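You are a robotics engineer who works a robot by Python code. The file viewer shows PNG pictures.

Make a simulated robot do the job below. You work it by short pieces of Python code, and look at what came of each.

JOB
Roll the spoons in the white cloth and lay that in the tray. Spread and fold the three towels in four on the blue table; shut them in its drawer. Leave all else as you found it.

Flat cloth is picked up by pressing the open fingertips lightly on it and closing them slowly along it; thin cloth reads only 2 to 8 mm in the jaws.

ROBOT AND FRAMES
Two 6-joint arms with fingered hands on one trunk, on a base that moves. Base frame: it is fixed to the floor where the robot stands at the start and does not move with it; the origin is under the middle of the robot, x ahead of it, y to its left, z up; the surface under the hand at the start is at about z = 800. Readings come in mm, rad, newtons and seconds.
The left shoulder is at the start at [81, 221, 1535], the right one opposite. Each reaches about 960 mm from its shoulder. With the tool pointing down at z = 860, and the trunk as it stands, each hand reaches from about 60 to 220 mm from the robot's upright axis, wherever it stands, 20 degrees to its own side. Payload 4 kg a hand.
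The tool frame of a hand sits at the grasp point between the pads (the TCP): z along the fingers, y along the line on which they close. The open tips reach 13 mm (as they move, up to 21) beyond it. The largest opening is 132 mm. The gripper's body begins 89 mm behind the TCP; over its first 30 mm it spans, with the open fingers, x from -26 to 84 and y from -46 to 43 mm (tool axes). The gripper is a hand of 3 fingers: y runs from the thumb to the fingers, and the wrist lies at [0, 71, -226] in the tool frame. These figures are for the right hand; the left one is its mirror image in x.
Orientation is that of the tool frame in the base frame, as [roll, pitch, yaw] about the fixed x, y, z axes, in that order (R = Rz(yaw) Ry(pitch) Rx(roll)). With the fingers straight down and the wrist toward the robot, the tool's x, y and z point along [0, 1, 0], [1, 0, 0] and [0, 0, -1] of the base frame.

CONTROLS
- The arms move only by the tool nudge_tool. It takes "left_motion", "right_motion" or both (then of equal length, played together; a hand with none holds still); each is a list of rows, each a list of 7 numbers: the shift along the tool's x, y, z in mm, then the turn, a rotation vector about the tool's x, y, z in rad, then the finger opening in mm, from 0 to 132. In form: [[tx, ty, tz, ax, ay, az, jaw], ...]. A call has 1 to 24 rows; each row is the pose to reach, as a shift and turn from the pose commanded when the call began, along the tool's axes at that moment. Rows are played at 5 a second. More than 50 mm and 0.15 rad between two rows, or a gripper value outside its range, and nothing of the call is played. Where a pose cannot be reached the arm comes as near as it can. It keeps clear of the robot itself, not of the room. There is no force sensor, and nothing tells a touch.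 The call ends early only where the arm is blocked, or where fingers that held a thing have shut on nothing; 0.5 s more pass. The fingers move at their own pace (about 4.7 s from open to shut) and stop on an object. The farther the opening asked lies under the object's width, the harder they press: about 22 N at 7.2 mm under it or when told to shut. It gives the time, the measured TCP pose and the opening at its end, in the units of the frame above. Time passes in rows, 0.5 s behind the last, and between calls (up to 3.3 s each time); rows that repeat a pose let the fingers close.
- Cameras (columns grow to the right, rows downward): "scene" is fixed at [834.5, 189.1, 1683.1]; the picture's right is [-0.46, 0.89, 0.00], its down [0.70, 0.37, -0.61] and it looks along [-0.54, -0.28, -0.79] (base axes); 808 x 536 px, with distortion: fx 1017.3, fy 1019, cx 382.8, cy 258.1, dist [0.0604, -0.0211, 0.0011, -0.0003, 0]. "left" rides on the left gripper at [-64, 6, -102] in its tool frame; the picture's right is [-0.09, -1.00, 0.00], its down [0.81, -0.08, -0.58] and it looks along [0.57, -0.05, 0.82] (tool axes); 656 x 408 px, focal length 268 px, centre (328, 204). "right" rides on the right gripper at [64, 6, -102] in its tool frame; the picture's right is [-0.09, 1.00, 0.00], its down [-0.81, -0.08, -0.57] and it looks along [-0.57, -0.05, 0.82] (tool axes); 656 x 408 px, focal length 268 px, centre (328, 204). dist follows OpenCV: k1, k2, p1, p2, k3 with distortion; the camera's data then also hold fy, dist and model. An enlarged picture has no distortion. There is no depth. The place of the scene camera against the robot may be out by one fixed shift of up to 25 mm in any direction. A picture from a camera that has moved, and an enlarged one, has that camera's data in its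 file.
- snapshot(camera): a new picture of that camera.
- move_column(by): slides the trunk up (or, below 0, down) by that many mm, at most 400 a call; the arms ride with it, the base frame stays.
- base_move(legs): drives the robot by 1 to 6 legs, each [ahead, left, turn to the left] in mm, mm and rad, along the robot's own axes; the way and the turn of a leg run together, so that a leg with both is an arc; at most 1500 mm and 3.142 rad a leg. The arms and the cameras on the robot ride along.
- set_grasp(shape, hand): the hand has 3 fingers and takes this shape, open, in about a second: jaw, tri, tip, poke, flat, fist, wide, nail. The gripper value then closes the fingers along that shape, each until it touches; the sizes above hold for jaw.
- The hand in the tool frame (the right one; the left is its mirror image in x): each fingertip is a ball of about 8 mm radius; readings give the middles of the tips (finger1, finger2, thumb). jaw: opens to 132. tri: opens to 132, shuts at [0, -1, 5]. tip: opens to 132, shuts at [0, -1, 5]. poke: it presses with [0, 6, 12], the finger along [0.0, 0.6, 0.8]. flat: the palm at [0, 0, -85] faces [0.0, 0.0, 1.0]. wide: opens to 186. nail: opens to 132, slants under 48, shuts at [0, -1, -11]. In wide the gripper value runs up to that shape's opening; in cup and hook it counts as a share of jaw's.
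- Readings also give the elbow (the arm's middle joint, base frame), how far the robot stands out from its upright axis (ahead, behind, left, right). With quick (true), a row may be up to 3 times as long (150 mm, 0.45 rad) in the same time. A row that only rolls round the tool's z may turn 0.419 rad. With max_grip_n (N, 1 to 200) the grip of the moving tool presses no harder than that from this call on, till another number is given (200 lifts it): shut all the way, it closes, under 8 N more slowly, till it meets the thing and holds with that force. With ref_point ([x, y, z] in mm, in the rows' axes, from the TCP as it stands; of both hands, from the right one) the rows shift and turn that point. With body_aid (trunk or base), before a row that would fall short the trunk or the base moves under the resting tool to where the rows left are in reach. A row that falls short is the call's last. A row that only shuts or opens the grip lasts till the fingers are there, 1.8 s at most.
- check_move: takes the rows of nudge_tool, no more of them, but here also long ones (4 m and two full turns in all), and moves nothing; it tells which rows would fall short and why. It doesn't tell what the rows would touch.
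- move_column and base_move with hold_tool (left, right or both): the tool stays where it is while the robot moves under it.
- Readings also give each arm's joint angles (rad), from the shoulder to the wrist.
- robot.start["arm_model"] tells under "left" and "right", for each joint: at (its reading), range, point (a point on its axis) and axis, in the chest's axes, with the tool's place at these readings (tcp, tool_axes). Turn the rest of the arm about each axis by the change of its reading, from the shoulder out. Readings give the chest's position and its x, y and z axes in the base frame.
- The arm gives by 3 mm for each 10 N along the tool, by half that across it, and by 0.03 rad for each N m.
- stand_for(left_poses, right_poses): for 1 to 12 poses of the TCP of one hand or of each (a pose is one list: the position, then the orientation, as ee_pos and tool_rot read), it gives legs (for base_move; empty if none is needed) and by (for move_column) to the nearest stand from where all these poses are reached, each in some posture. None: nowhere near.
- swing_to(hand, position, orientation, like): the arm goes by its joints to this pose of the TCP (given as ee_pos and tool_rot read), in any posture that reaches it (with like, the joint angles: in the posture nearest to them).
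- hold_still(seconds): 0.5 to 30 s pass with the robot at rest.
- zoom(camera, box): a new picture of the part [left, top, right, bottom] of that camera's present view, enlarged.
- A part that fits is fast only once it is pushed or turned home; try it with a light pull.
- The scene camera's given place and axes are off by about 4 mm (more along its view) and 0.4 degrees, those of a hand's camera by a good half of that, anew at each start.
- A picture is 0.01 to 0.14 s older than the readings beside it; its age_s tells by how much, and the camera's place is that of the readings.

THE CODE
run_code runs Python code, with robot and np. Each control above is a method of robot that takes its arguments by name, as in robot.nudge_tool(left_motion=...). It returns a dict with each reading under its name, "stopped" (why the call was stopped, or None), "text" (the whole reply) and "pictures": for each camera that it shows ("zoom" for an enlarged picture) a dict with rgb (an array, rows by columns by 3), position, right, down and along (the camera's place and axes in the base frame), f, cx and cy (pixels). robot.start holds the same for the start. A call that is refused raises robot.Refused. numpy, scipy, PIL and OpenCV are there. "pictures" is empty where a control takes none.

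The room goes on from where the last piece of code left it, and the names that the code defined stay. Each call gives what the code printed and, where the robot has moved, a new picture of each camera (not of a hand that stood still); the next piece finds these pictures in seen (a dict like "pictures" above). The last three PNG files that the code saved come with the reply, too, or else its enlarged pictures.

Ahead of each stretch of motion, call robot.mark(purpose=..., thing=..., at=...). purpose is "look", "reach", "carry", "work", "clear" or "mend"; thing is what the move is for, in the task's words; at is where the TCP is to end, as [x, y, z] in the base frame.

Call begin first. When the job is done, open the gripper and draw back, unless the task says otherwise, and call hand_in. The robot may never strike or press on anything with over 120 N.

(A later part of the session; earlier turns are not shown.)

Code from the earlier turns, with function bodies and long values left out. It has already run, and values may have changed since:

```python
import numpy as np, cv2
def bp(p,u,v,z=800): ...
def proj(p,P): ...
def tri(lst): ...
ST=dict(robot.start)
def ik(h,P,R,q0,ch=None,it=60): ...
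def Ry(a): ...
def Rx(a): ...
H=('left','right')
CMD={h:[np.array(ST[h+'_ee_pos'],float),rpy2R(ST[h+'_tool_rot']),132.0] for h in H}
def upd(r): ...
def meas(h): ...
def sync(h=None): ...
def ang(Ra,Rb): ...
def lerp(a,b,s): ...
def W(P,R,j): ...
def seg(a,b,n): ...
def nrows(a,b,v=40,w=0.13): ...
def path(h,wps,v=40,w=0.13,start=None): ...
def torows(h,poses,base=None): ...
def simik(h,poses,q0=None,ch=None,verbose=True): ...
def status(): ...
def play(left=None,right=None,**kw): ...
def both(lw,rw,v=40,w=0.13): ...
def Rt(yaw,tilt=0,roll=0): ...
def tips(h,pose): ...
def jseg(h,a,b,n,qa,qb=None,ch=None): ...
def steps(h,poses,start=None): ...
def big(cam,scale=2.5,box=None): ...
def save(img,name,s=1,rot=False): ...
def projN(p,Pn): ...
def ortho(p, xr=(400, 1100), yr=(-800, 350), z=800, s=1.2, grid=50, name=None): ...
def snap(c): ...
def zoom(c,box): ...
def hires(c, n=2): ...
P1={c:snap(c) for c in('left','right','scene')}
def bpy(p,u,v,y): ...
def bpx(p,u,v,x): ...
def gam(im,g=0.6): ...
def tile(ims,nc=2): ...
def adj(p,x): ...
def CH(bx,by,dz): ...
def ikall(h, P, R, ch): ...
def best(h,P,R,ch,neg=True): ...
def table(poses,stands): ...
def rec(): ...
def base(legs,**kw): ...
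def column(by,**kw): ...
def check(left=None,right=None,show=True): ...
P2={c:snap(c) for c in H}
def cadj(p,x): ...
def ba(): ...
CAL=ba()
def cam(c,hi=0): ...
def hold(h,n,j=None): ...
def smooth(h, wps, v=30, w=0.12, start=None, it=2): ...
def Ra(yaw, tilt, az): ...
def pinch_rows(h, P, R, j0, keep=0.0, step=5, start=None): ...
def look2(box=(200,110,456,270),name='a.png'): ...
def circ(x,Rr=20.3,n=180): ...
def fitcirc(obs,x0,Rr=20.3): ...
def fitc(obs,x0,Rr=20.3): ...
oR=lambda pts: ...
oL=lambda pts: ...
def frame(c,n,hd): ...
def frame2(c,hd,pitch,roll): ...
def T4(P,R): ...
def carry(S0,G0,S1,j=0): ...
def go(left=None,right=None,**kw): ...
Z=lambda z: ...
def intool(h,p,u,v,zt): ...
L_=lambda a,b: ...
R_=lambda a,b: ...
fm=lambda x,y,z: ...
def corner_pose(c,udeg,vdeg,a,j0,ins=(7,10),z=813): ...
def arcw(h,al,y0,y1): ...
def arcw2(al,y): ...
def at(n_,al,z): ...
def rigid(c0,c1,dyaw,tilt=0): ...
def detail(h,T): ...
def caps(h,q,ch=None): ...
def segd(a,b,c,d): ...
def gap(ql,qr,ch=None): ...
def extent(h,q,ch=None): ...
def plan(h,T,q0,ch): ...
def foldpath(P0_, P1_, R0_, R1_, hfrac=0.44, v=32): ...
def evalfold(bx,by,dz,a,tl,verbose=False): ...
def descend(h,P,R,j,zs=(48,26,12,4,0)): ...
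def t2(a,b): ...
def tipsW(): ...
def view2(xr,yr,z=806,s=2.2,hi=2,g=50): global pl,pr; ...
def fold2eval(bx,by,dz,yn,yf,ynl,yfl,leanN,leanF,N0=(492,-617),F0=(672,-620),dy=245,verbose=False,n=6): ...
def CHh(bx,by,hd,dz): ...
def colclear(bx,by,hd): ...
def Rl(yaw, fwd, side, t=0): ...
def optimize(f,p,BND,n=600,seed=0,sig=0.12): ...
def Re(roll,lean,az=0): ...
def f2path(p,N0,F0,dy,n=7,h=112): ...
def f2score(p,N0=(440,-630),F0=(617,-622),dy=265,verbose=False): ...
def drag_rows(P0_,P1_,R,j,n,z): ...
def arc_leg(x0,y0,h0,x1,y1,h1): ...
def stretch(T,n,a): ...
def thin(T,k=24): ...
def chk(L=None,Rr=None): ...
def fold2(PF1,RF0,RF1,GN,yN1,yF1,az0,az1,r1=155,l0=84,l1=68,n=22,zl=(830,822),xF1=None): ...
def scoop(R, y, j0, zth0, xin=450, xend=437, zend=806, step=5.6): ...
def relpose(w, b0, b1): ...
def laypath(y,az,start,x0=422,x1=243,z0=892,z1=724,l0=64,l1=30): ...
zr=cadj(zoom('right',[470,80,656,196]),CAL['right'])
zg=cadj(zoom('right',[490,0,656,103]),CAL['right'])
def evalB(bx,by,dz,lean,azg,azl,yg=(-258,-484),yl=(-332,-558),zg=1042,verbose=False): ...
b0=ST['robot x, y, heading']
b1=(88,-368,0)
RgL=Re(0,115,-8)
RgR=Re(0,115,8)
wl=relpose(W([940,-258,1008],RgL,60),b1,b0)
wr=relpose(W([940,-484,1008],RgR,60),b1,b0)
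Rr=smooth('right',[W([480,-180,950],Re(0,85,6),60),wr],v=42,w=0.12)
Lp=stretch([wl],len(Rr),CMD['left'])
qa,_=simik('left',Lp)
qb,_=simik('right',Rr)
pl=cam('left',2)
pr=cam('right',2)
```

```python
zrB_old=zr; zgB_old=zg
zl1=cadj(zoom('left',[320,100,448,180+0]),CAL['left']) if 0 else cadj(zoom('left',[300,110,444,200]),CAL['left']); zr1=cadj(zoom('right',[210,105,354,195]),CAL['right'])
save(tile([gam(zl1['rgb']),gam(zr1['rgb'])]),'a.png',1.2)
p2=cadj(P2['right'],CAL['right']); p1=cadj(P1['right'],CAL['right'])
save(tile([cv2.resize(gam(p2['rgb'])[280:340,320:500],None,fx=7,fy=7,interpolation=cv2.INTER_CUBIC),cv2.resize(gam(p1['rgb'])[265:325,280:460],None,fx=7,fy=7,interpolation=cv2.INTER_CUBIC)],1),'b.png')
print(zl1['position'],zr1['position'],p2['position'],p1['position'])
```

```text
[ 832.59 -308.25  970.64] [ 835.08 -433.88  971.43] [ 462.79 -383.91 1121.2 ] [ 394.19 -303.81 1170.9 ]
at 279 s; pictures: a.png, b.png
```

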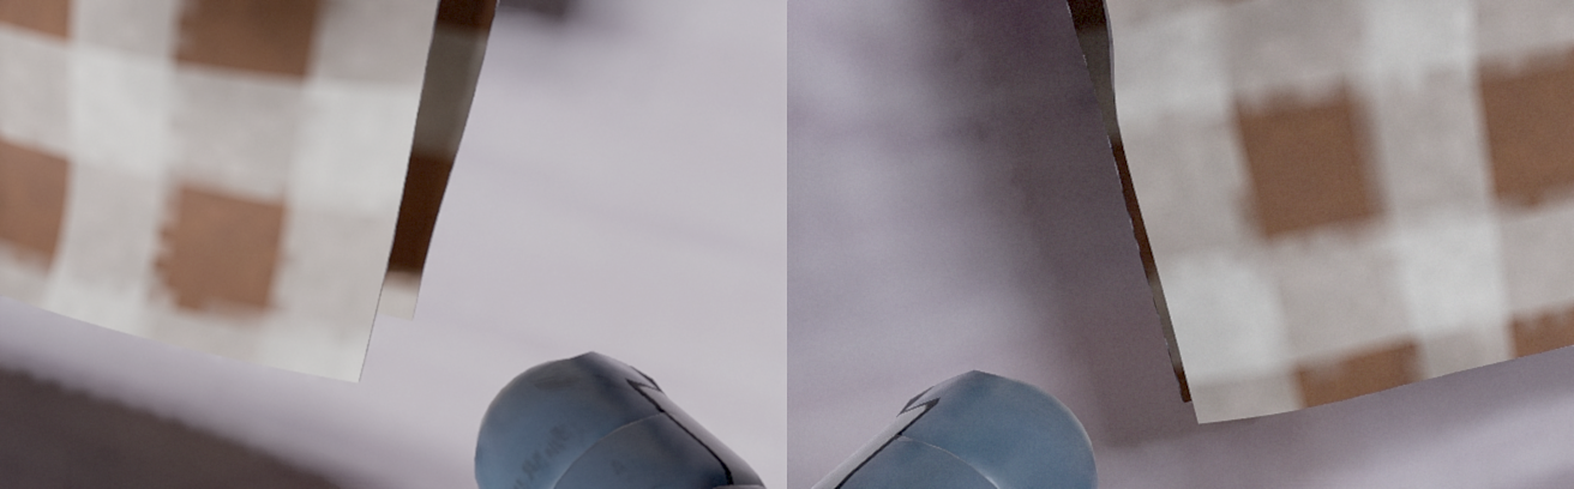

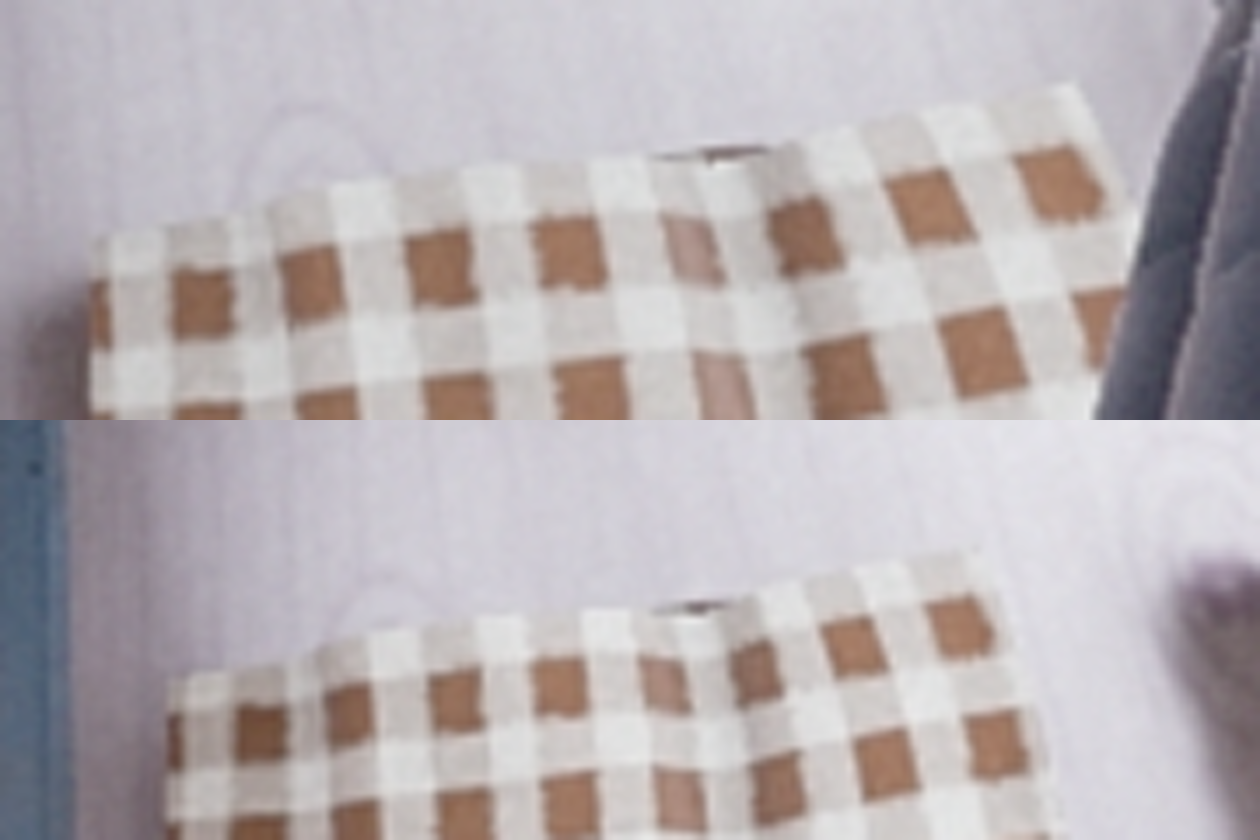

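```python
s=1.2
FLc=tri([(zl1,360/s,382/s),(zrB_old,176/s,76/s),(p2,320+1072/7,280+84/7),(p1,280+978/7,265+130/7)]); print('left front',FLc[0],np.round(FLc[1],1))
print('  pair',tri([(zl1,360/s,382/s),(zrB_old,176/s,76/s)]),tri([(zl1,360/s,382/s),(p2,320+1072/7,280+84/7)]))
print('left back',tri([(zl1,414/s,319/s),(zrB_old,168/s,77/s)]))
FRc=tri([(zr1,1197/s-656,422/s),(p2,320+92/7,280+238/7),(p1,280+168/7,265+260/7)]); print('right front',FRc[0],np.round(FRc[1],1))
for y in (-498,-502,-506): print('right back',bpy(zr1,1184/s-656,402/s,y))
for x in (1030,1040,1050): print('right back x',bpx(zr1,1184/s-656,402/s,x),'left back',bpx(zl1,414/s,319/s,x))
# hem line of the front layer if level
for uv in [(360,382),(388,272),(412,150),(437,0)]: print('L hem',bp(zl1,uv[0]/s,uv[1]/s,FLc[0][2]))
for uv in [(414,319),(422,272),(455,160),(497,0)]: print('L back hem',bp(zl1,uv[0]/s,uv[1]/s,1010))
for uv in [(1197,422),(1160,290),(1120,150),(1110,30)]: print('R hem',bp(zr1,uv[0]/s-656,uv[1]/s,FRc[0][2]))
```

```text
left front [1017.87 -234.8  1011.35] [1.1 1.  1.  0.7]
  pair (array([1018.45, -235.18, 1011.41]), [np.float64(0.9449111256272701), np.float64(0.9449111256273808)]) (array([1019.36, -234.15, 1010.55]), [np.float64(0.5375033985197737), np.float64(0.5375033985196671)])
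left back (array([1038.05, -239.36, 1009.82]), [np.float64(0.8884810271561763), np.float64(0.888481027156239)])
right front [1024.05 -504.03 1008.49] [2.1 2.  0.2]
right back [1010.93 -498.   1004.29]
right back [1021.9  -502.   1006.34]
right back [1032.87 -506.   1008.39]
right back x [1030.   -504.95 1007.86] left back [1030.   -241.96 1007.42]
right back x [1040.   -508.6  1009.73] left back [1040.   -238.61 1009.29]
right back x [1050.   -512.25 1011.6 ] left back [1050.   -235.25 1011.15]
L hem [1022.57 -233.44 1011.35]
L hem [1024.12 -249.36 1011.35]
L hem [1021.44 -266.67 1011.35]
L hem [1016.05 -285.85 1011.35]
L back hem [1043.82 -237.32 1010.  ]
L back hem [1041.08 -245.5  1010.  ]
L back hem [1045.3 -261.5 1010. ]
L back hem [1047.21 -283.68 1010.  ]
R hem [1027.51 -507.45 1008.49]
R hem [1030.47 -488.61 1008.49]
R hem [1033.94 -469.87 1008.49]
R hem [1021.18 -453.59 1008.49]
at 279 s; pictures: none, as the robot has not moved
```

```python
def thumbpose(pt,R,j): return W(np.array(pt,float)-R@np.array([0,-(j/2+8.5),4]),R,j)
wl=thumbpose([1022,-256,990],RgL,64); wr=thumbpose([1022,-483,988],RgR,64); print(wl[0],wr[0],tips('left',wl))
L,Rr=both([wl],[wr],v=20)
robot.mark(purpose='reach',thing='brown towel, front hem',at=wr[0].tolist())
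go(L,Rr)
pl=cam('left'); pr=cam('right')
def zoomat(h,P,w=144):
    p=cam(h); u,v=proj(p,np.array(P,float)); hh=int(w*408/656); u=int(np.clip(u,w/2,656-w/2)); v=int(np.clip(v,hh/2+1,408-hh/2-1))
    return cadj(zoom(h,[u-w//2,v-hh//2,u+w//2,v+hh//2]),CAL[h])
zl2=zoomat('left',[1025,-255,1010],200); zr2=zoomat('right',[1025,-485,1010],200)
save(tile([gam(zl2['rgb']),gam(zr2['rgb'])]),'a.png',1.2)
```

```text
[1001.46 -253.11 1025.01] [1001.46 -485.89 1023.01] [[ 990.67 -239.48 1063.83]
 [ 987.33 -263.25 1063.83]
 [1022.   -256.    990.  ]]
left n 4 err 0.0 0.000 margin 0.82 maxstep 0.10 q [-0.12, 0.68, 0.0, 0.86, 0.09, -0.23, -0.09]
right n 4 err 0.0 0.000 margin 0.83 maxstep 0.10 q [-0.11, 0.68, 0.0, 0.86, 0.09, -0.23, -0.09]
left [1002.7 -255.  1024.7] cmd [1001.46 -253.11 1025.01] dang 0.002 open 63.5 q [-0.124, 0.668, 0.0, 0.892, 0.072, -0.248, -0.077]
right [1002.7 -488.2 1021.9] cmd [1001.46 -485.89 1023.01] dang 0.004 open 63.1 q [-0.115, 0.661, 0.0, 0.894, 0.07, -0.239, -0.072]
t 281.2 base [90.5, -372.9, 0.007] chest [93.5, -372.6, 1308.3]
at 281 s; pictures: scene, right, left, a.png
```

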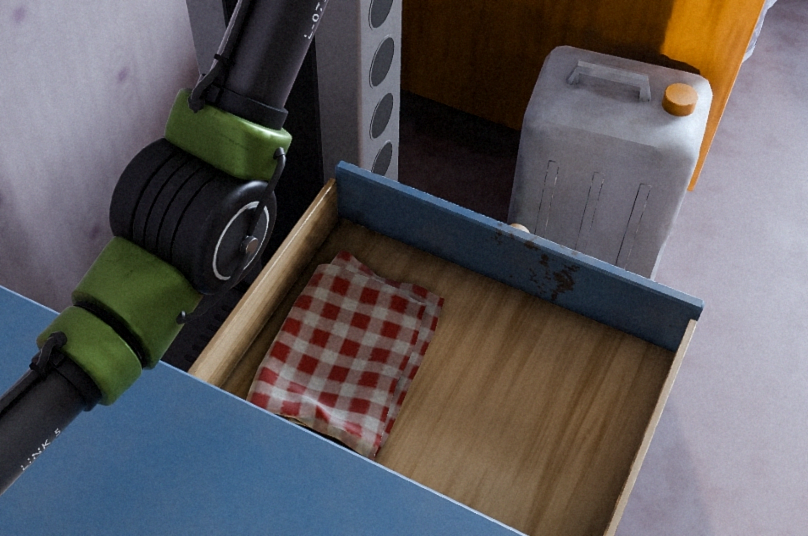

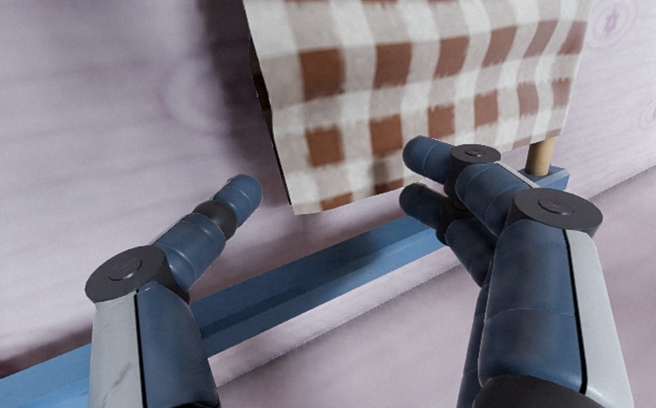

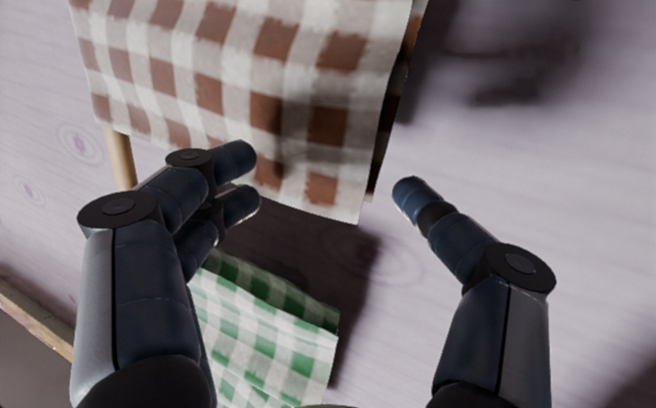

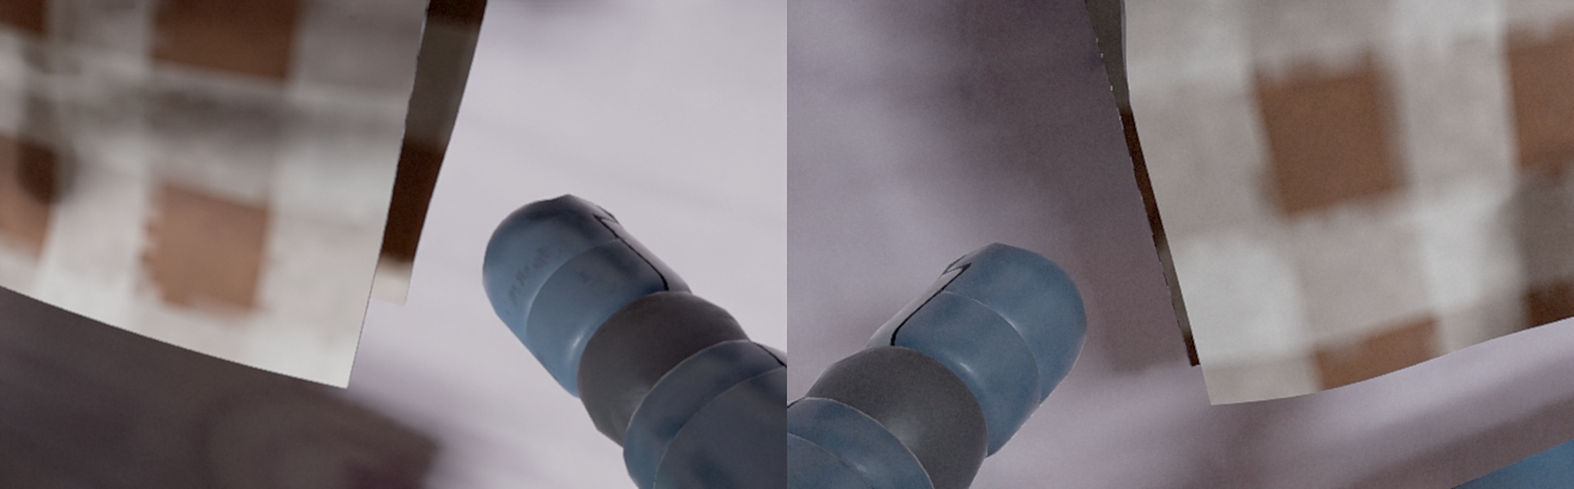

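```python
s=1.2
def tt(za,a,zb,b,off=0):
    X,r=tri([(za,a[0]/s-off,a[1]/s),(zb,b[0]/s-off,b[1]/s)]); return X.round(1),np.round(r,2)
print('L front',tt(zl1,(360,382),zl2,(347,387)),'back',tt(zl1,(414,319),zl2,(405,305)))
print('L back brown edge',tt(zl1,(422,272),zl2,(413,260)),tt(zl1,(455,160),zl2,(445,147)))
print('R front',tt(zr1,(1197,422),zr2,(1211,404),656),'back',tt(zr1,(1184,402),zr2,(1191,366),656))
print('R checker',tt(zr1,(1262,237),zr2,(1287,218),656),tt(zr1,(1235,105),zr2,(1253,82),656),tt(zr1,(1297,372),zr2,(1312,356),656))
print('R back',tt(zr1,(1146,272),zr2,(1156,236),656),tt(zr1,(1110,143),zr2,(1119,113),656))
print('L checker',tt(zl1,(272,308),zl2,(254,310)),tt(zl1,(287,205),zl2,(270,205)))
```

```text
L front (array([1023.8, -232.9, 1011.7]), array([0.06, 0.06])) back (array([1049. , -235.6, 1010.9]), array([0.03, 0.03]))
L back brown edge (array([1050.7, -242.6, 1011.8]), array([0.06, 0.06])) (array([1063.9, -257.4, 1013.4]), array([0.04, 0.04]))
R front (array([1017.6, -503.7, 1006.8]), array([0.19, 0.19])) back (array([1039.1, -508.3, 1009.7]), array([0.09, 0.09]))
R checker (array([1007.8, -479.2, 1018.2]), array([0.17, 0.17])) (array([1010.6, -464. , 1018.7]), array([0.4, 0.4])) (array([1012.6, -499.1, 1020. ]), array([0.19, 0.19]))
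R back (array([1044. , -489.3, 1010. ]), array([0.3, 0.3])) (array([1026.5, -467.4, 1006.2]), array([0.13, 0.13]))
L checker (array([1022.9, -240.2, 1026.5]), array([0.32, 0.32])) (array([1029.7, -253.2, 1029.2]), array([0.27, 0.27]))
at 281 s; pictures: none, as the robot has not moved
```

```python
def hemgrab(R,x,y,z0,z1,j0=64,back=6):
    T=[thumbpose([x-3,y,z0+5],R,j0),thumbpose([x,y,z0+11],R,j0),thumbpose([x,y,z0+22],R,j0)]
    n=4
    for i in range(n): T.append(thumbpose([x+1,y,z0+22+(z1-z0-22)*(i+1)/n],R,j0-2*(i+1)))
    js=list(np.arange(j0-2*n-5.6,0,-5.6))+[0,0]
    for j in js: T.append(thumbpose([x+1-back*(1-j/j0),y,z1],R,j))
    return T
L=hemgrab(RgL,1034,-254,990,1040); Rr=hemgrab(RgR,1030,-482,988,1037)
robot.mark(purpose='reach',thing='brown towel, front hem',at=Rr[-1][0].tolist())
go(L,Rr,max_grip_n=22); tipsW(); look2(box=(170,60,490,260))
```

```text
left n 18 err 0.0 0.000 margin 0.76 maxstep 0.07 q [-0.12, 0.75, 0.0, 0.8, 0.12, -0.24, -0.12]
right n 18 err 0.0 0.000 margin 0.79 maxstep 0.04 q [-0.12, 0.73, 0.0, 0.83, 0.06, -0.25, -0.06]
left [1022.5 -255.  1045.7] cmd [1021.85 -253.   1046.01] dang 0.002 open 7.6 q [-0.12, 0.742, 0.0, 0.822, 0.086, -0.253, -0.091]
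right [1018.9 -484.7 1042.4] cmd [1017.85 -483.   1043.01] dang 0.004 open 6.8 q [-0.119, 0.719, 0.0, 0.85, 0.058, -0.255, -0.058]
t 286.3 base [90.5, -372.9, 0.007] chest [93.8, -372.6, 1308.3]
left 7.6 [[-11.8, 7.2, 3.4], [11.9, 6.9, 3.2], [-0.2, -4.6, -0.2]] [[1020.9, -266.7, 1053.7], [1024.1, -243.2, 1053.3], [1024.2, -255.4, 1041.4]]
right 6.8 [[12.2, 7.3, 2.3], [-12.1, 6.8, 2.8], [-0.3, -3.3, 0.2]] [[1016.2, -472.8, 1050.0], [1020.2, -496.7, 1049.7], [1020.5, -484.8, 1039.5]]
at 287 s; pictures: scene, right, left, a.png
```

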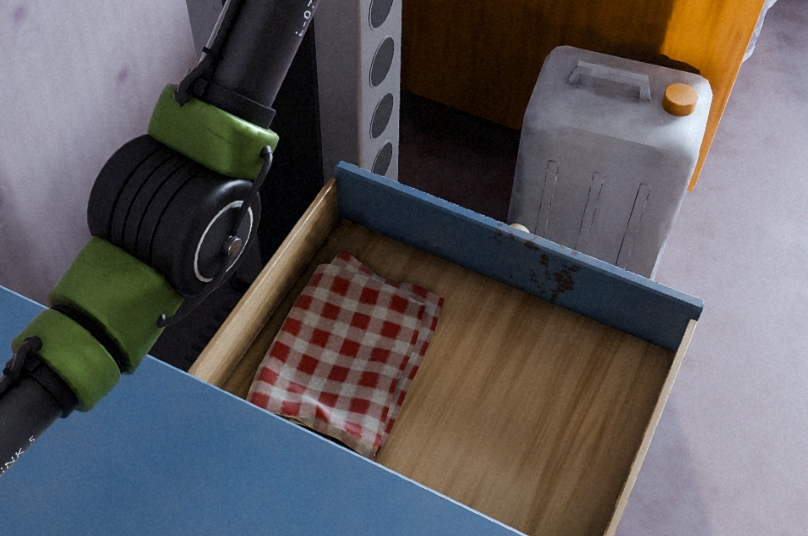

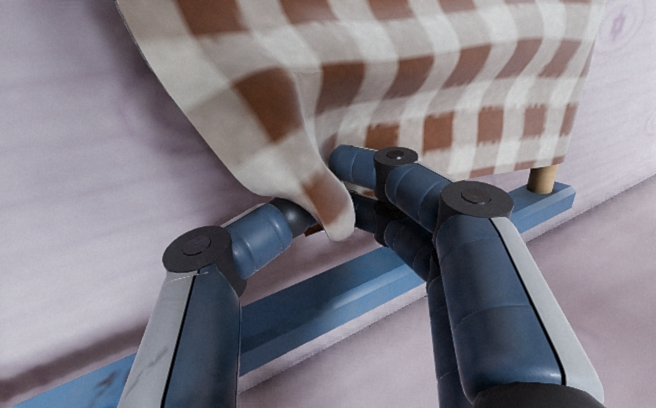

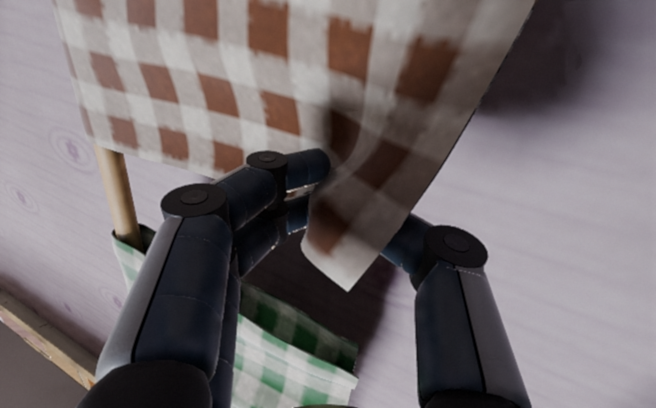

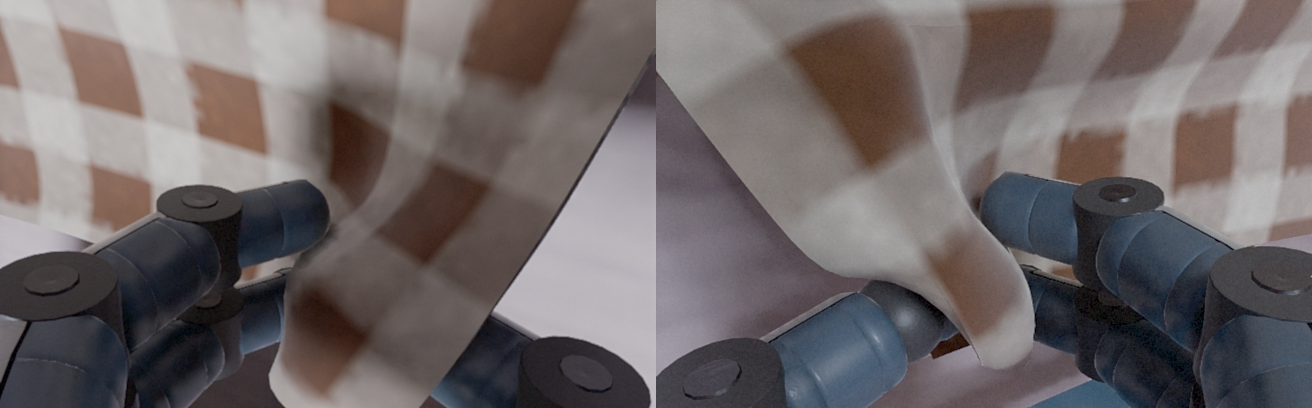

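```python
yL,yR=CMD['left'][0][1],CMD['right'][0][1]
def pulloff(h,y,sg,y1):
    return smooth(h,[W([930,y,1066],Re(0,113,sg*8),0),W([830,y+(y1-y)*0.3,1160],Re(0,110,sg*8),0),W([745,y+(y1-y)*0.7,1290],Re(0,105,sg*8),0),W([725,y1,1345],Re(0,103,sg*8),0)],v=24,w=0.1)
A=pulloff('left',yL,-1,yL); B=pulloff('right',yR,1,yR); print(len(A),len(B)); B=stretch(B,len(A),CMD['right']); chk(A,B)
robot.mark(purpose='carry',thing='brown towel, off the rail',at=B[-1][0].tolist())
go(A[:6],B[:6]); tipsW()
```

```text
20 20
every row is in reach
left n 6 err 0.0 0.000 margin 0.94 maxstep 0.17 q [-0.14, 0.37, 0.0, 1.62, 0.0, -0.74, -0.0]
right n 6 err 0.0 0.000 margin 0.94 maxstep 0.17 q [-0.15, 0.37, 0.0, 1.63, -0.02, -0.74, 0.02]
left [ 896.7 -255.  1097.3] cmd [ 896.67 -253.   1097.33] dang 0.003 open 4.2 q [-0.148, 0.37, 0.0, 1.63, -0.009, -0.742, 0.007]
right [ 897.4 -485.1 1097.2] cmd [ 896.67 -483.   1097.33] dang 0.002 open 6.7 q [-0.147, 0.367, 0.0, 1.635, -0.019, -0.745, 0.017]
t 288.3 base [90.5, -372.9, 0.007] chest [92.7, -372.7, 1308.3]
left 4.2 [[-12.4, 6.5, 4.9], [12.2, 7.5, 3.0], [-0.4, -3.3, -0.6]] [[897.1, -267.6, 1105.1], [898.3, -242.9, 1105.4], [897.3, -255.5, 1094.0]]
right 6.7 [[12.2, 7.3, 2.3], [-12.1, 6.8, 2.8], [-0.3, -3.3, 0.2]] [[895.1, -473.1, 1104.8], [899.1, -497.1, 1104.6], [898.8, -485.2, 1094.2]]
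at 288 s; pictures: scene, right, left
```

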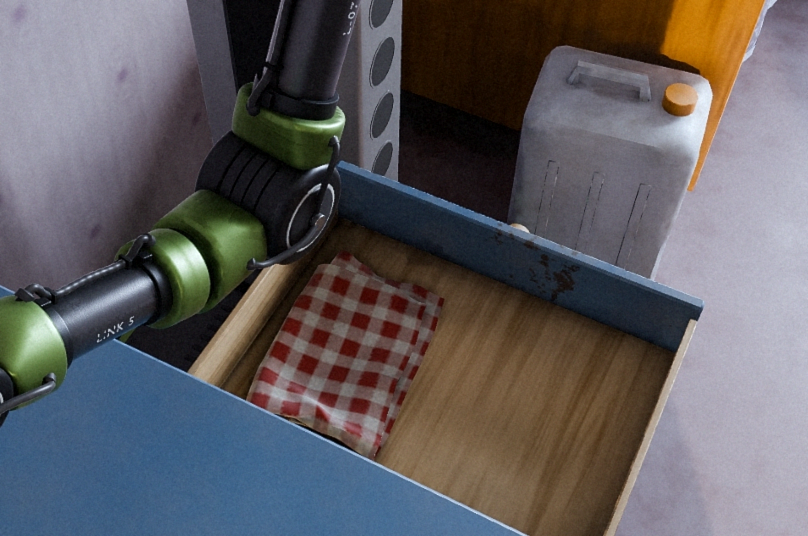

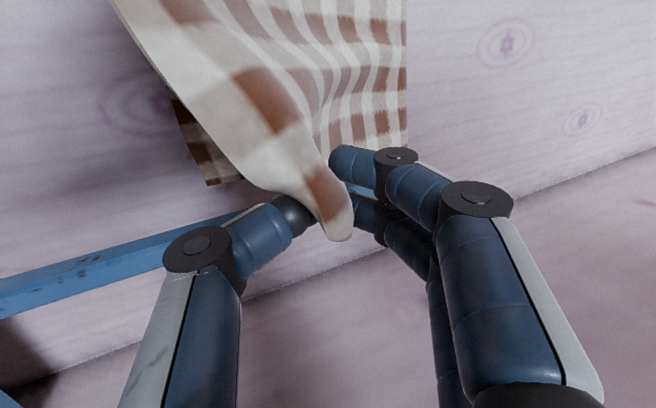

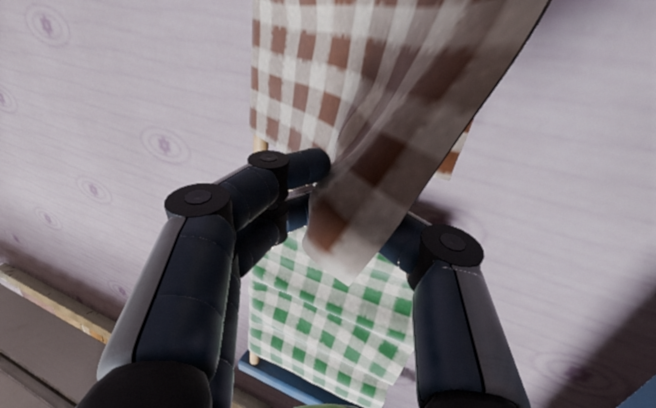

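```python
def pull2(h,y,sg):
    return smooth(h,[W([830,y,1160],Re(0,111,sg*8),0),W([755,y,1290],Re(0,110,sg*8),0),W([715,y,1440],Re(0,115,sg*8),0)],v=26,w=0.1)
A=pull2('left',yL,-1); B=pull2('right',yR,1); chk(A,B); print([round(extent('right',q)[0][1]) for q in simik('right',B)[0]])
go(A,B); tipsW()
```

```text
every row is in reach
right n 16 err 0.0 0.000 margin 0.16 maxstep 0.09 q [-0.24, 0.77, 0.0, 2.38, -0.1, -1.85, -0.0]
[-640, -640, -640, -640, -639, -638, -638, -638, -638, -638, -638, -638, -638, -638, -638, -638]
left n 16 err 0.0 0.000 margin 0.16 maxstep 0.09 q [-0.22, 0.77, 0.0, 2.38, -0.08, -1.84, -0.0]
right n 16 err 0.0 0.000 margin 0.16 maxstep 0.09 q [-0.24, 0.77, 0.0, 2.38, -0.1, -1.85, -0.0]
left [ 715.7 -255.4 1440.3] cmd [ 715. -253. 1440.] dang 0.003 open 4.2 q [-0.232, 0.778, 0.0, 2.388, -0.089, -1.857, -0.002]
right [ 716.1 -485.7 1440.8] cmd [ 715. -483. 1440.] dang 0.006 open 6.7 q [-0.23, 0.782, 0.0, 2.389, -0.098, -1.866, -0.002]
t 292.3 base [90.5, -372.9, 0.007] chest [92.7, -372.7, 1308.3]
left 4.2 [[-12.4, 6.5, 4.9], [12.0, 6.3, 3.0], [-0.4, -3.3, -0.6]] [[715.7, -267.9, 1448.3], [717.4, -243.5, 1447.3], [716.5, -255.9, 1437.1]]
right 6.7 [[12.2, 7.3, 2.3], [-12.1, 6.8, 2.8], [-0.3, -3.3, 0.2]] [[713.4, -473.8, 1448.4], [717.5, -497.7, 1448.1], [717.7, -485.8, 1437.9]]
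at 292 s; pictures: scene, right, left
```

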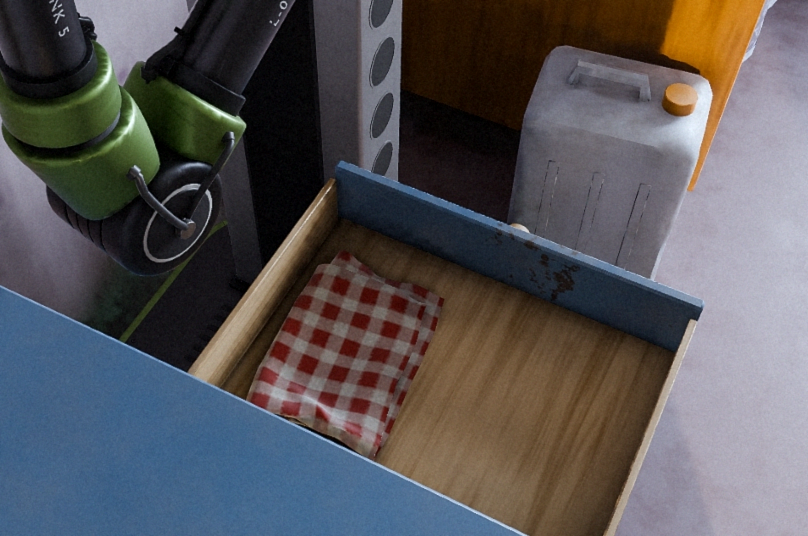

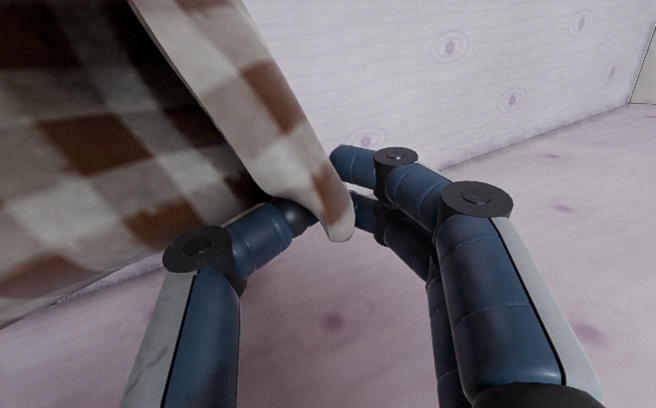

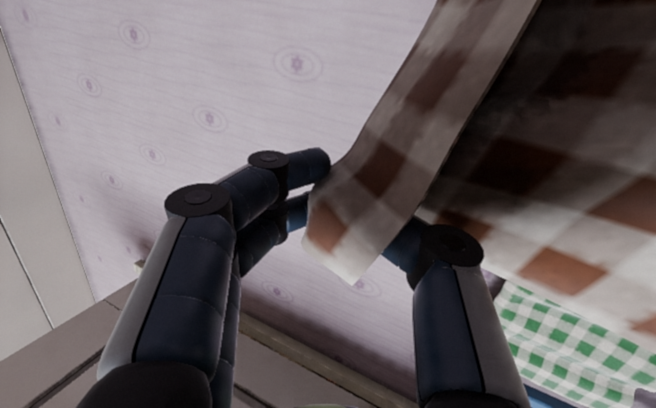

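```python
ims=[]
for h,y in (('left',-235),('right',-505)):
    p=cam(h); im=gam(p['rgb']).copy()
    def line(Ps,c):
        uv=[proj(p,np.array(P,float)) for P in Ps]
        for a,b in zip(uv[:-1],uv[1:]): cv2.line(im,(int(a[0]),int(a[1])),(int(b[0]),int(b[1])),c,1)
    line([[735,y,z] for z in np.linspace(1430,1250,10)],(255,255,0))
    line([np.array([725,y,1440])+(np.array([1030,y,1232])-[725,y,1440])*t for t in np.linspace(0,1,10)],(0,255,255))
    ims.append(im)
save(tile(ims),'a.png',1.1)
```

```text
at 296 s; pictures: a.png
```

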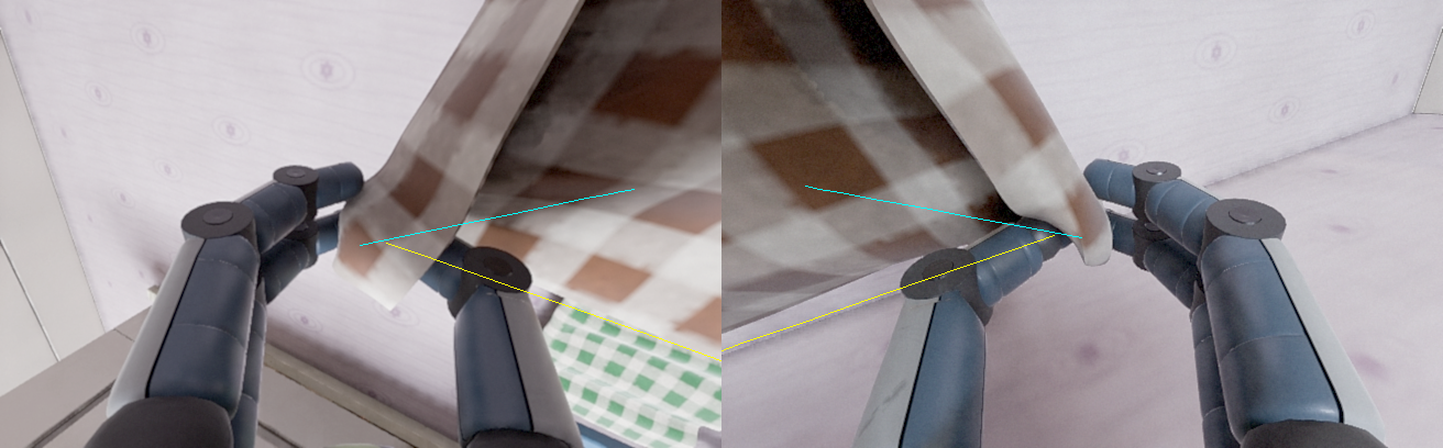

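```python
def lay(h,y,sg):
    a=smooth(h,[W([800,(y+CMD[h][0][1])/2,1380],Re(0,105,sg*8),0),W([875,y,1290],Re(0,95,sg*8),0),W([882,y,1245],Re(0,92,sg*8),0)],v=24,w=0.1)
    b=smooth(h,[W([862,y,1205],Re(0,91,sg*8),0),W([660,y,1012],Re(0,88,sg*8),0),W([490,y,850],Re(0,85,sg*8),0),W([450,y,822],Re(0,84,sg*8),0),W([435,y,810],Re(0,84,sg*8),0)],v=29,w=0.1,start=a[-1])
    return a,b
A1,A2=lay('left',-329,-1); B1,B2=lay('right',-562,1); print(len(A1),len(B1),len(A2),len(B2))
B1=stretch(B1,len(A1),CMD['right'])
chk(A1+A2,B1+B2); qb,_=simik('right',B1+B2); qa,_=simik('left',A1+A2); print(min(extent('right',q)[0][1] for q in qb),min(gap(a,b)[0] for a,b in zip(qa,qb)),extent('left',qa[-1]))
```

```text
13 13 24 24
every row is in reach
right n 37 err 0.0 0.000 margin 0.17 maxstep 0.08 q [-0.01, -0.88, 0.0, 2.15, 0.17, -0.51, -0.24]
left n 37 err 0.0 0.000 margin 0.18 maxstep 0.11 q [-1.23, -0.6, 0.0, 2.07, -0.73, -1.16, 1.28]
-670.858742122855 86.89790403522898 (array([  34.95, -400.04,  749.39]), array([ 450.25,   80.89, 1353.37]), array([121.2 ,  22.89, 977.17]))
at 298 s; pictures: scene
```

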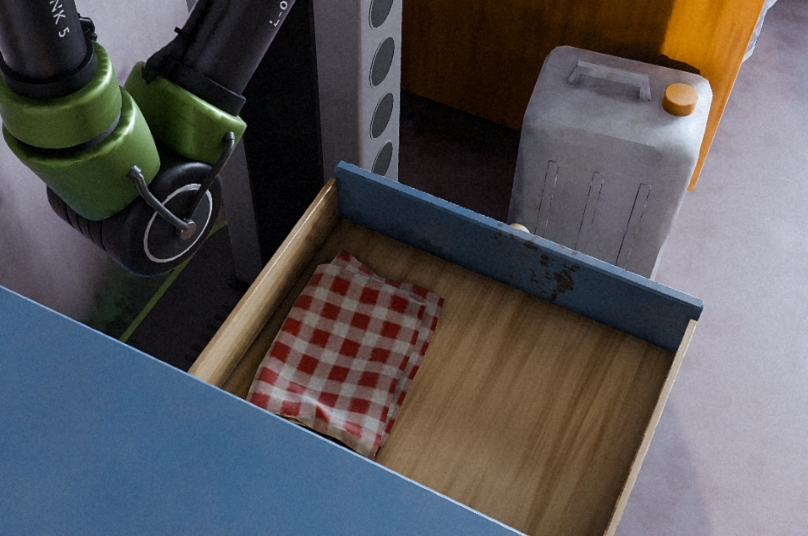

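```python
def lay(h,y,sg):
    a=smooth(h,[W([800,(y+CMD[h][0][1])/2,1380],Re(0,105,sg*8),0),W([875,y,1290],Re(0,95,sg*8),0),W([882,y,1245],Re(0,92,sg*8),0)],v=24,w=0.1)
    b=smooth(h,[W([862,y,1205],Re(0,91,sg*8),0),W([660,y,1015],Re(0,88,sg*8),0),W([520,y,902],Re(0,84,sg*8),0),W([478,y,874],Re(0,82,sg*8),0),W([446,y,842],Re(0,82,sg*8),0),W([435,y,820],Re(0,82,sg*8),0),W([434,y,810],Re(0,82,sg*8),0)],v=33,w=0.1,start=a[-1])
    return a,b
def thumbclear(w):
    P,R,j=w; pts=[(P+R@np.array([0,-(j/2+8.5),4]),8.5),(P+R@np.array([0,-(j/2+8.5)-20,-16]),11),(P+R@np.array([0,-(j*0.25+55),-35]),13),(P+R@np.array([0,-46,-95]),5)]
    d=[]
    for p,r in pts:
        dx=452-p[0]; dz=p[2]-800.5
        if p[2]<772 and dx<0: d.append(772-p[2]-r)
        else: d.append((np.hypot(max(dx,0),max(dz,0)) if (dx>0 or dz>0) else max(dx,dz))-r)
    return min(d)
A1,A2=lay('left',-329,-1); B1,B2=lay('right',-562,1); print(len(A2),[round(thumbclear(w)) for w in A2[-8:]])
robot.mark(purpose='work',thing='brown towel, spread on the table',at=B2[-1][0].tolist())
go(A1,B1); go(A2,B2); tipsW()
```

```text
23 [56, 39, 24, 14, 19, 16, 9, 7]
left n 13 err 0.0 0.000 margin 0.18 maxstep 0.06 q [-0.3, 0.73, 0.0, 1.78, -0.12, -1.61, 0.09]
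right n 13 err 0.0 0.000 margin 0.17 maxstep 0.05 q [0.01, 0.69, 0.0, 1.88, 0.11, -1.66, -0.08]
left [ 882.6 -331.6 1244.9] cmd [ 882. -329. 1245.] dang 0.007 open 3.6 q [-0.302, 0.728, 0.0, 1.796, -0.127, -1.62, 0.086]
right [ 883.  -564.6 1244.7] cmd [ 882. -562. 1245.] dang 0.005 open 6.7 q [0.012, 0.686, 0.0, 1.888, 0.119, -1.669, -0.077]
t 300.9 base [90.5, -372.9, 0.007] chest [93.5, -373.2, 1308.3]
left n 23 err 0.0 0.000 margin 0.27 maxstep 0.10 q [-1.22, -0.6, 0.0, 2.09, -0.69, -1.18, 1.25]
right n 23 err 0.0 0.000 margin 0.16 maxstep 0.09 q [-0.03, -0.89, 0.0, 2.18, 0.13, -0.57, -0.19]
left [ 434.5 -329.3  809.8] cmd [ 434. -329.  810.] dang 0.007 open 3.6 q [-1.213, -0.599, 0.0, 2.089, -0.684, -1.18, 1.23]
right [ 433.9 -562.8  810.1] cmd [ 434. -562.  810.] dang 0.004 open 6.7 q [-0.003, -0.885, 0.0, 2.18, 0.162, -0.572, -0.23]
t 307.2 base [90.5, -372.9, 0.007] chest [88.5, -372.3, 1308.3]
left 3.6 [[-12.4, 6.5, 4.9], [11.8, 6.2, 3.8], [-0.4, -3.3, -0.6]] [[438.4, -342.4, 815.5], [440.8, -318.3, 815.4], [433.4, -329.5, 806.6]]
right 6.7 [[11.8, 8.2, 2.9], [-12.1, 6.8, 2.8], [-0.3, -3.3, 0.2]] [[436.3, -550.6, 817.8], [439.2, -574.3, 816.4], [433.7, -563.1, 806.8]]
at 307 s; pictures: scene, right, left
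```

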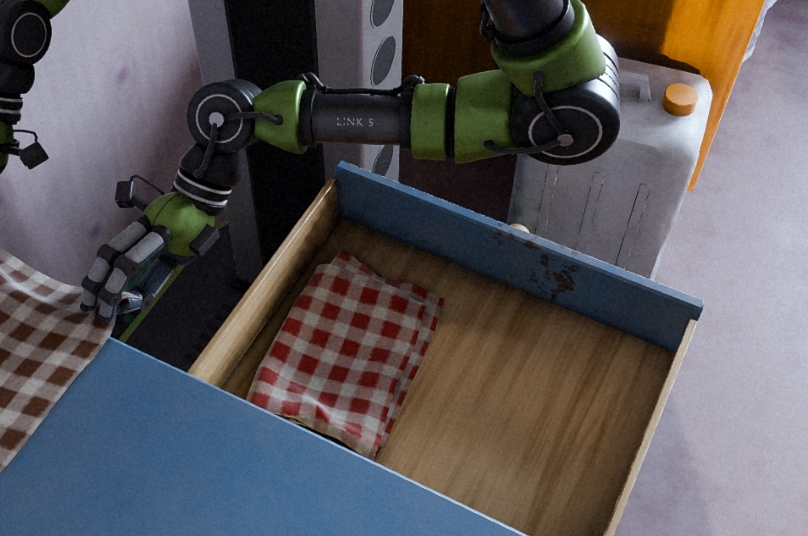

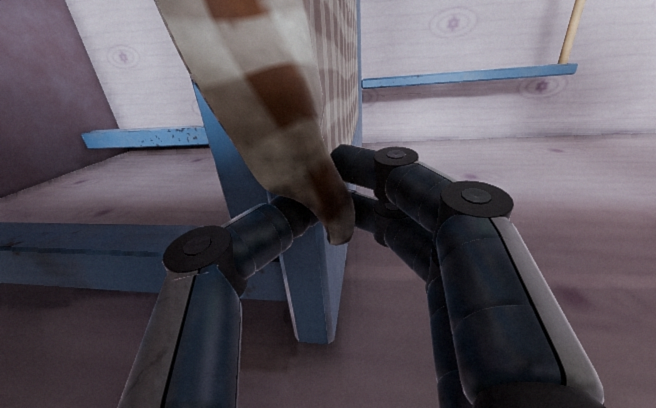

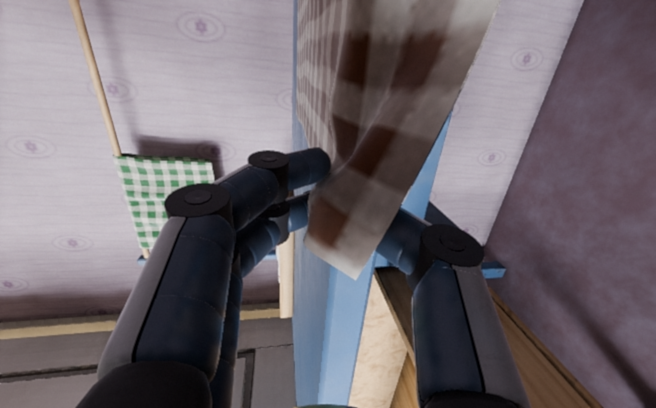

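```python
zl=zoom('left',[250,0,410,100]); zr=zoom('right',[280,0,440,160])
save(tile([gam(zl['rgb']),gam(zr['rgb'])]),'a.png')
def tofar(h,sg,yc,yaw,xf,ymid):
    P,R,_=CMD[h]; az=sg*8
    T=[W(P+[0,0,-3],R,8),W(P+[-1,0,-4],R,16),W(P+[-5,0,-4],R,24),W(P+[-16,0,-4],R,32),W(P+[-32,0,2],R,38)]
    T+=smooth(h,[W([398,P[1],850],Re(sg*8,80,az),40),W([450,(P[1]+ymid)/2,915],Re(sg*35,68,az),38),W([620,ymid,935],Re(sg*85,42,az*0.5),34),W([xf,yc,890],Ra(yaw,4,yaw),30)],v=36,w=0.142,start=T[-1])
    return T
A=tofar('left',-1,-332,-146,838,-262); B=tofar('right',1,-562,146,838,-600)
n=max(len(A),len(B)); A=A[:5]+stretch(A[5:],n-5,A[4]); B=B[:5]+stretch(B[5:],n-5,B[4]); print(n)
qa,_=simik('left',A); qb,_=simik('right',B); print([round(gap(a,b)[0]) for a,b in zip(qa,qb)],min(extent('right',q)[0][1] for q in qb)); chk(A,B)
print([round(thumbclear(w)) for w in B[:12]])
```

```text
27
left n 27 err 0.0 0.000 margin 0.12 maxstep 0.30 q [-0.33, 0.91, 0.0, 0.8, -0.5, -1.33, -2.2]
right n 27 err 2.9 0.006 margin 0.00 maxstep 0.37 q [-0.09, 0.77, 0.0, 1.06, -0.39, -1.34, -2.46]
[91, 91, 91, 91, 91, 91, 97, 109, 125, 140, 134, 130, 126, 122, 116, 108, 101, 96, 97, 98, 99, 96, 91, 82, 70, 55, 37] -759.999499654036
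right hand would fall short: row 10, 11 (row 10: joint 3 at its end (1 is at the shoulder); short by 4.0 mm and 0.017 rad; another posture of the arm reaches the last pose; with body_aid the robot looks for a place from which the rows are in reach)
[7, 9, 13, 25, 41, 43, 44, 48, 55, 63, 72, 78]
at 307 s; pictures: scene, a.png
```

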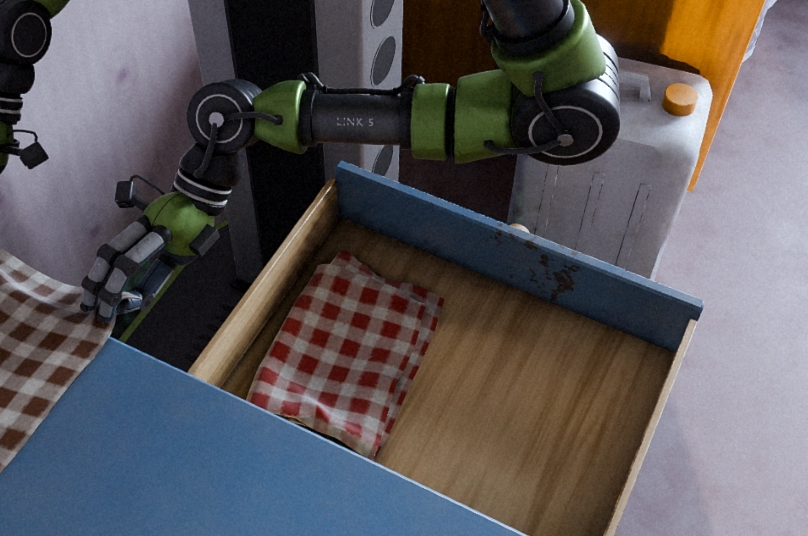

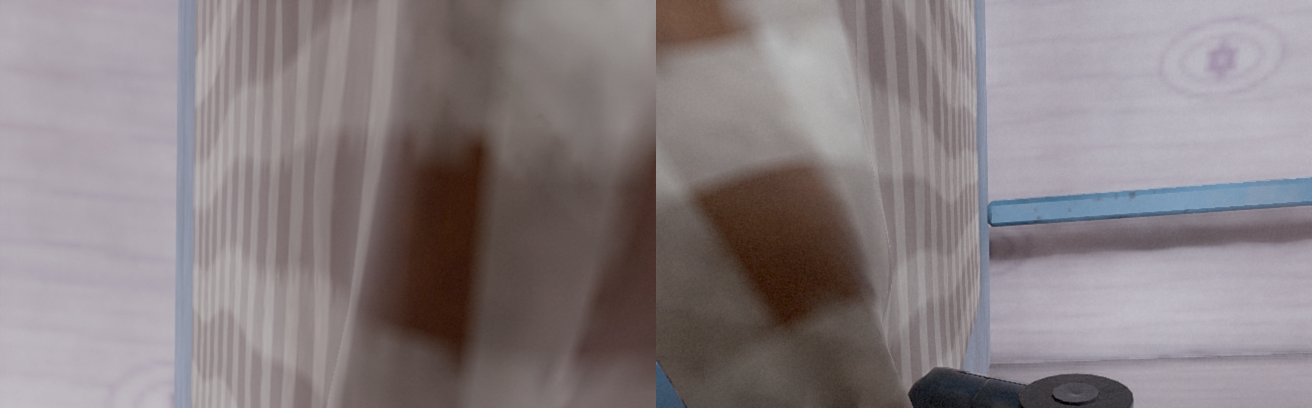

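```python
def tofar(h,sg,yc,yaw,xf,ymid,azm):
    P,R,_=CMD[h]; az=sg*8
    T=[W(P+[0,0,-3],R,8),W(P+[-1,0,-4],R,16),W(P+[-5,0,-4],R,24),W(P+[-16,0,-4],R,32),W(P+[-30,0,2],R,38)]
    T+=smooth(h,[W([402,P[1],858],Re(0,76,az),40),W([470,P[1],888],Re(sg*8,68,az+sg*2),38),W([620,ymid,905],Re(sg*62,48,azm),34),W([750,(ymid+yc)/2,900],Re(sg*108,20,azm*0.5),32),W([xf,yc,890],Ra(yaw,4,yaw),30)],v=38,w=0.145,start=T[-1])
    return T
A=tofar('left',-1,-332,-146,838,-290,-5); B=tofar('right',1,-562,146,838,-578,12)
n=max(len(A),len(B)); A=A[:5]+stretch(A[5:],n-5,A[4]); B=B[:5]+stretch(B[5:],n-5,B[4]); print(n)
qa,_=simik('left',A); qb,_=simik('right',B); print([round(gap(a,b)[0]) for a,b in zip(qa,qb)],[round(extent('right',q)[0][1]) for q in qb]); chk(A,B)
print([round(thumbclear(w)) for w in B[:14]],[round(q[0],2) for q in qb[:10]])
```

```text
29
left n 29 err 0.0 0.000 margin 0.10 maxstep 0.26 q [-0.33, 0.91, 0.0, 0.8, -0.5, -1.33, -2.2]
right n 29 err 0.0 0.000 margin 0.07 maxstep 0.20 q [-0.09, 0.77, 0.0, 1.06, -0.39, -1.34, -2.46]
[91, 91, 91, 91, 91, 91, 92, 94, 100, 110, 123, 128, 119, 109, 99, 91, 83, 77, 69, 60, 48, 36, 26, 23, 26, 31, 35, 37, 37] [-671, -671, -671, -673, -677, -682, -683, -682, -681, -680, -680, -679, -678, -676, -674, -671, -668, -664, -660, -656, -652, -647, -643, -640, -639, -639, -639, -638, -638]
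every row is in reach
[7, 9, 13, 25, 39, 40, 39, 38, 37, 36, 39, 46, 53, 61] [np.float64(-0.01), np.float64(-0.01), np.float64(-0.02), np.float64(-0.02), np.float64(-0.03), np.float64(-0.05), np.float64(-0.05), np.float64(-0.06), np.float64(-0.06), np.float64(-0.07)]
at 307 s; pictures: scene
```

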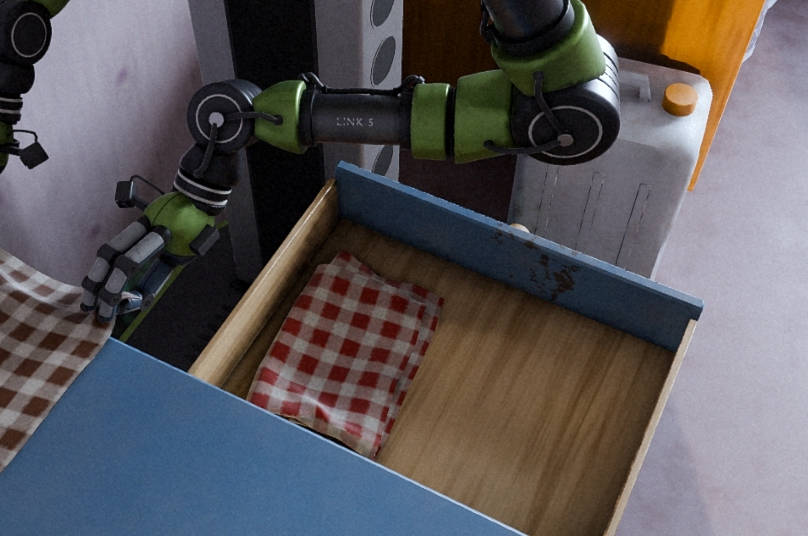

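```python
robot.mark(purpose='clear',thing='brown towel, spread',at=B[6][0].tolist())
go(A[:7],B[:7]); print(ST['left_opening'],ST['right_opening'])
robot.mark(purpose='reach',thing='brown towel, far corners',at=B[-1][0].tolist())
go(A[7:],B[7:])
view2((400,960),(-640,-250),z=802,s=1.7); ps=cam('scene',2); save(gam(ortho(ps,(380,640),(-480,-240),802,3,20)),'b.png')
```

```text
left n 7 err 0.0 0.000 margin 0.27 maxstep 0.18 q [-1.25, -0.62, 0.0, 2.29, -0.56, -1.41, 1.09]
right n 7 err 0.0 0.000 margin 0.18 maxstep 0.16 q [-0.05, -0.96, 0.0, 2.39, 0.05, -0.81, -0.12]
left [ 415.6 -329.4  854.9] cmd [ 415.12 -329.    855.  ] dang 0.005 open 38.4 q [-1.257, -0.618, 0.0, 2.297, -0.56, -1.414, 1.098]
right [ 414.8 -563.1  853.2] cmd [ 414.3  -562.    853.29] dang 0.001 open 39.0 q [-0.024, -0.967, 0.0, 2.391, 0.077, -0.799, -0.168]
t 309.1 base [90.5, -372.9, 0.007] chest [88.5, -372.3, 1308.3]
38.4 39.0
left n 22 err 0.0 0.000 margin 0.10 maxstep 0.26 q [-0.33, 0.91, 0.0, 0.8, -0.5, -1.33, -2.2]
right n 22 err 0.0 0.000 margin 0.07 maxstep 0.20 q [-0.09, 0.77, 0.0, 1.06, -0.39, -1.34, -2.46]
left [ 838.9 -333.5  889.2] cmd [ 838. -332.  890.] dang 0.003 open 30.4 q [-0.335, 0.883, 0.0, 0.862, -0.501, -1.358, -2.211]
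right [ 839.4 -563.8  889.2] cmd [ 838. -562.  890.] dang 0.005 open 30.0 q [-0.091, 0.756, 0.0, 1.103, -0.393, -1.365, -2.466]
t 314.8 base [90.5, -372.9, 0.007] chest [93.7, -373.2, 1308.3]
at 315 s; pictures: scene, right, left, a.png, b.png
```

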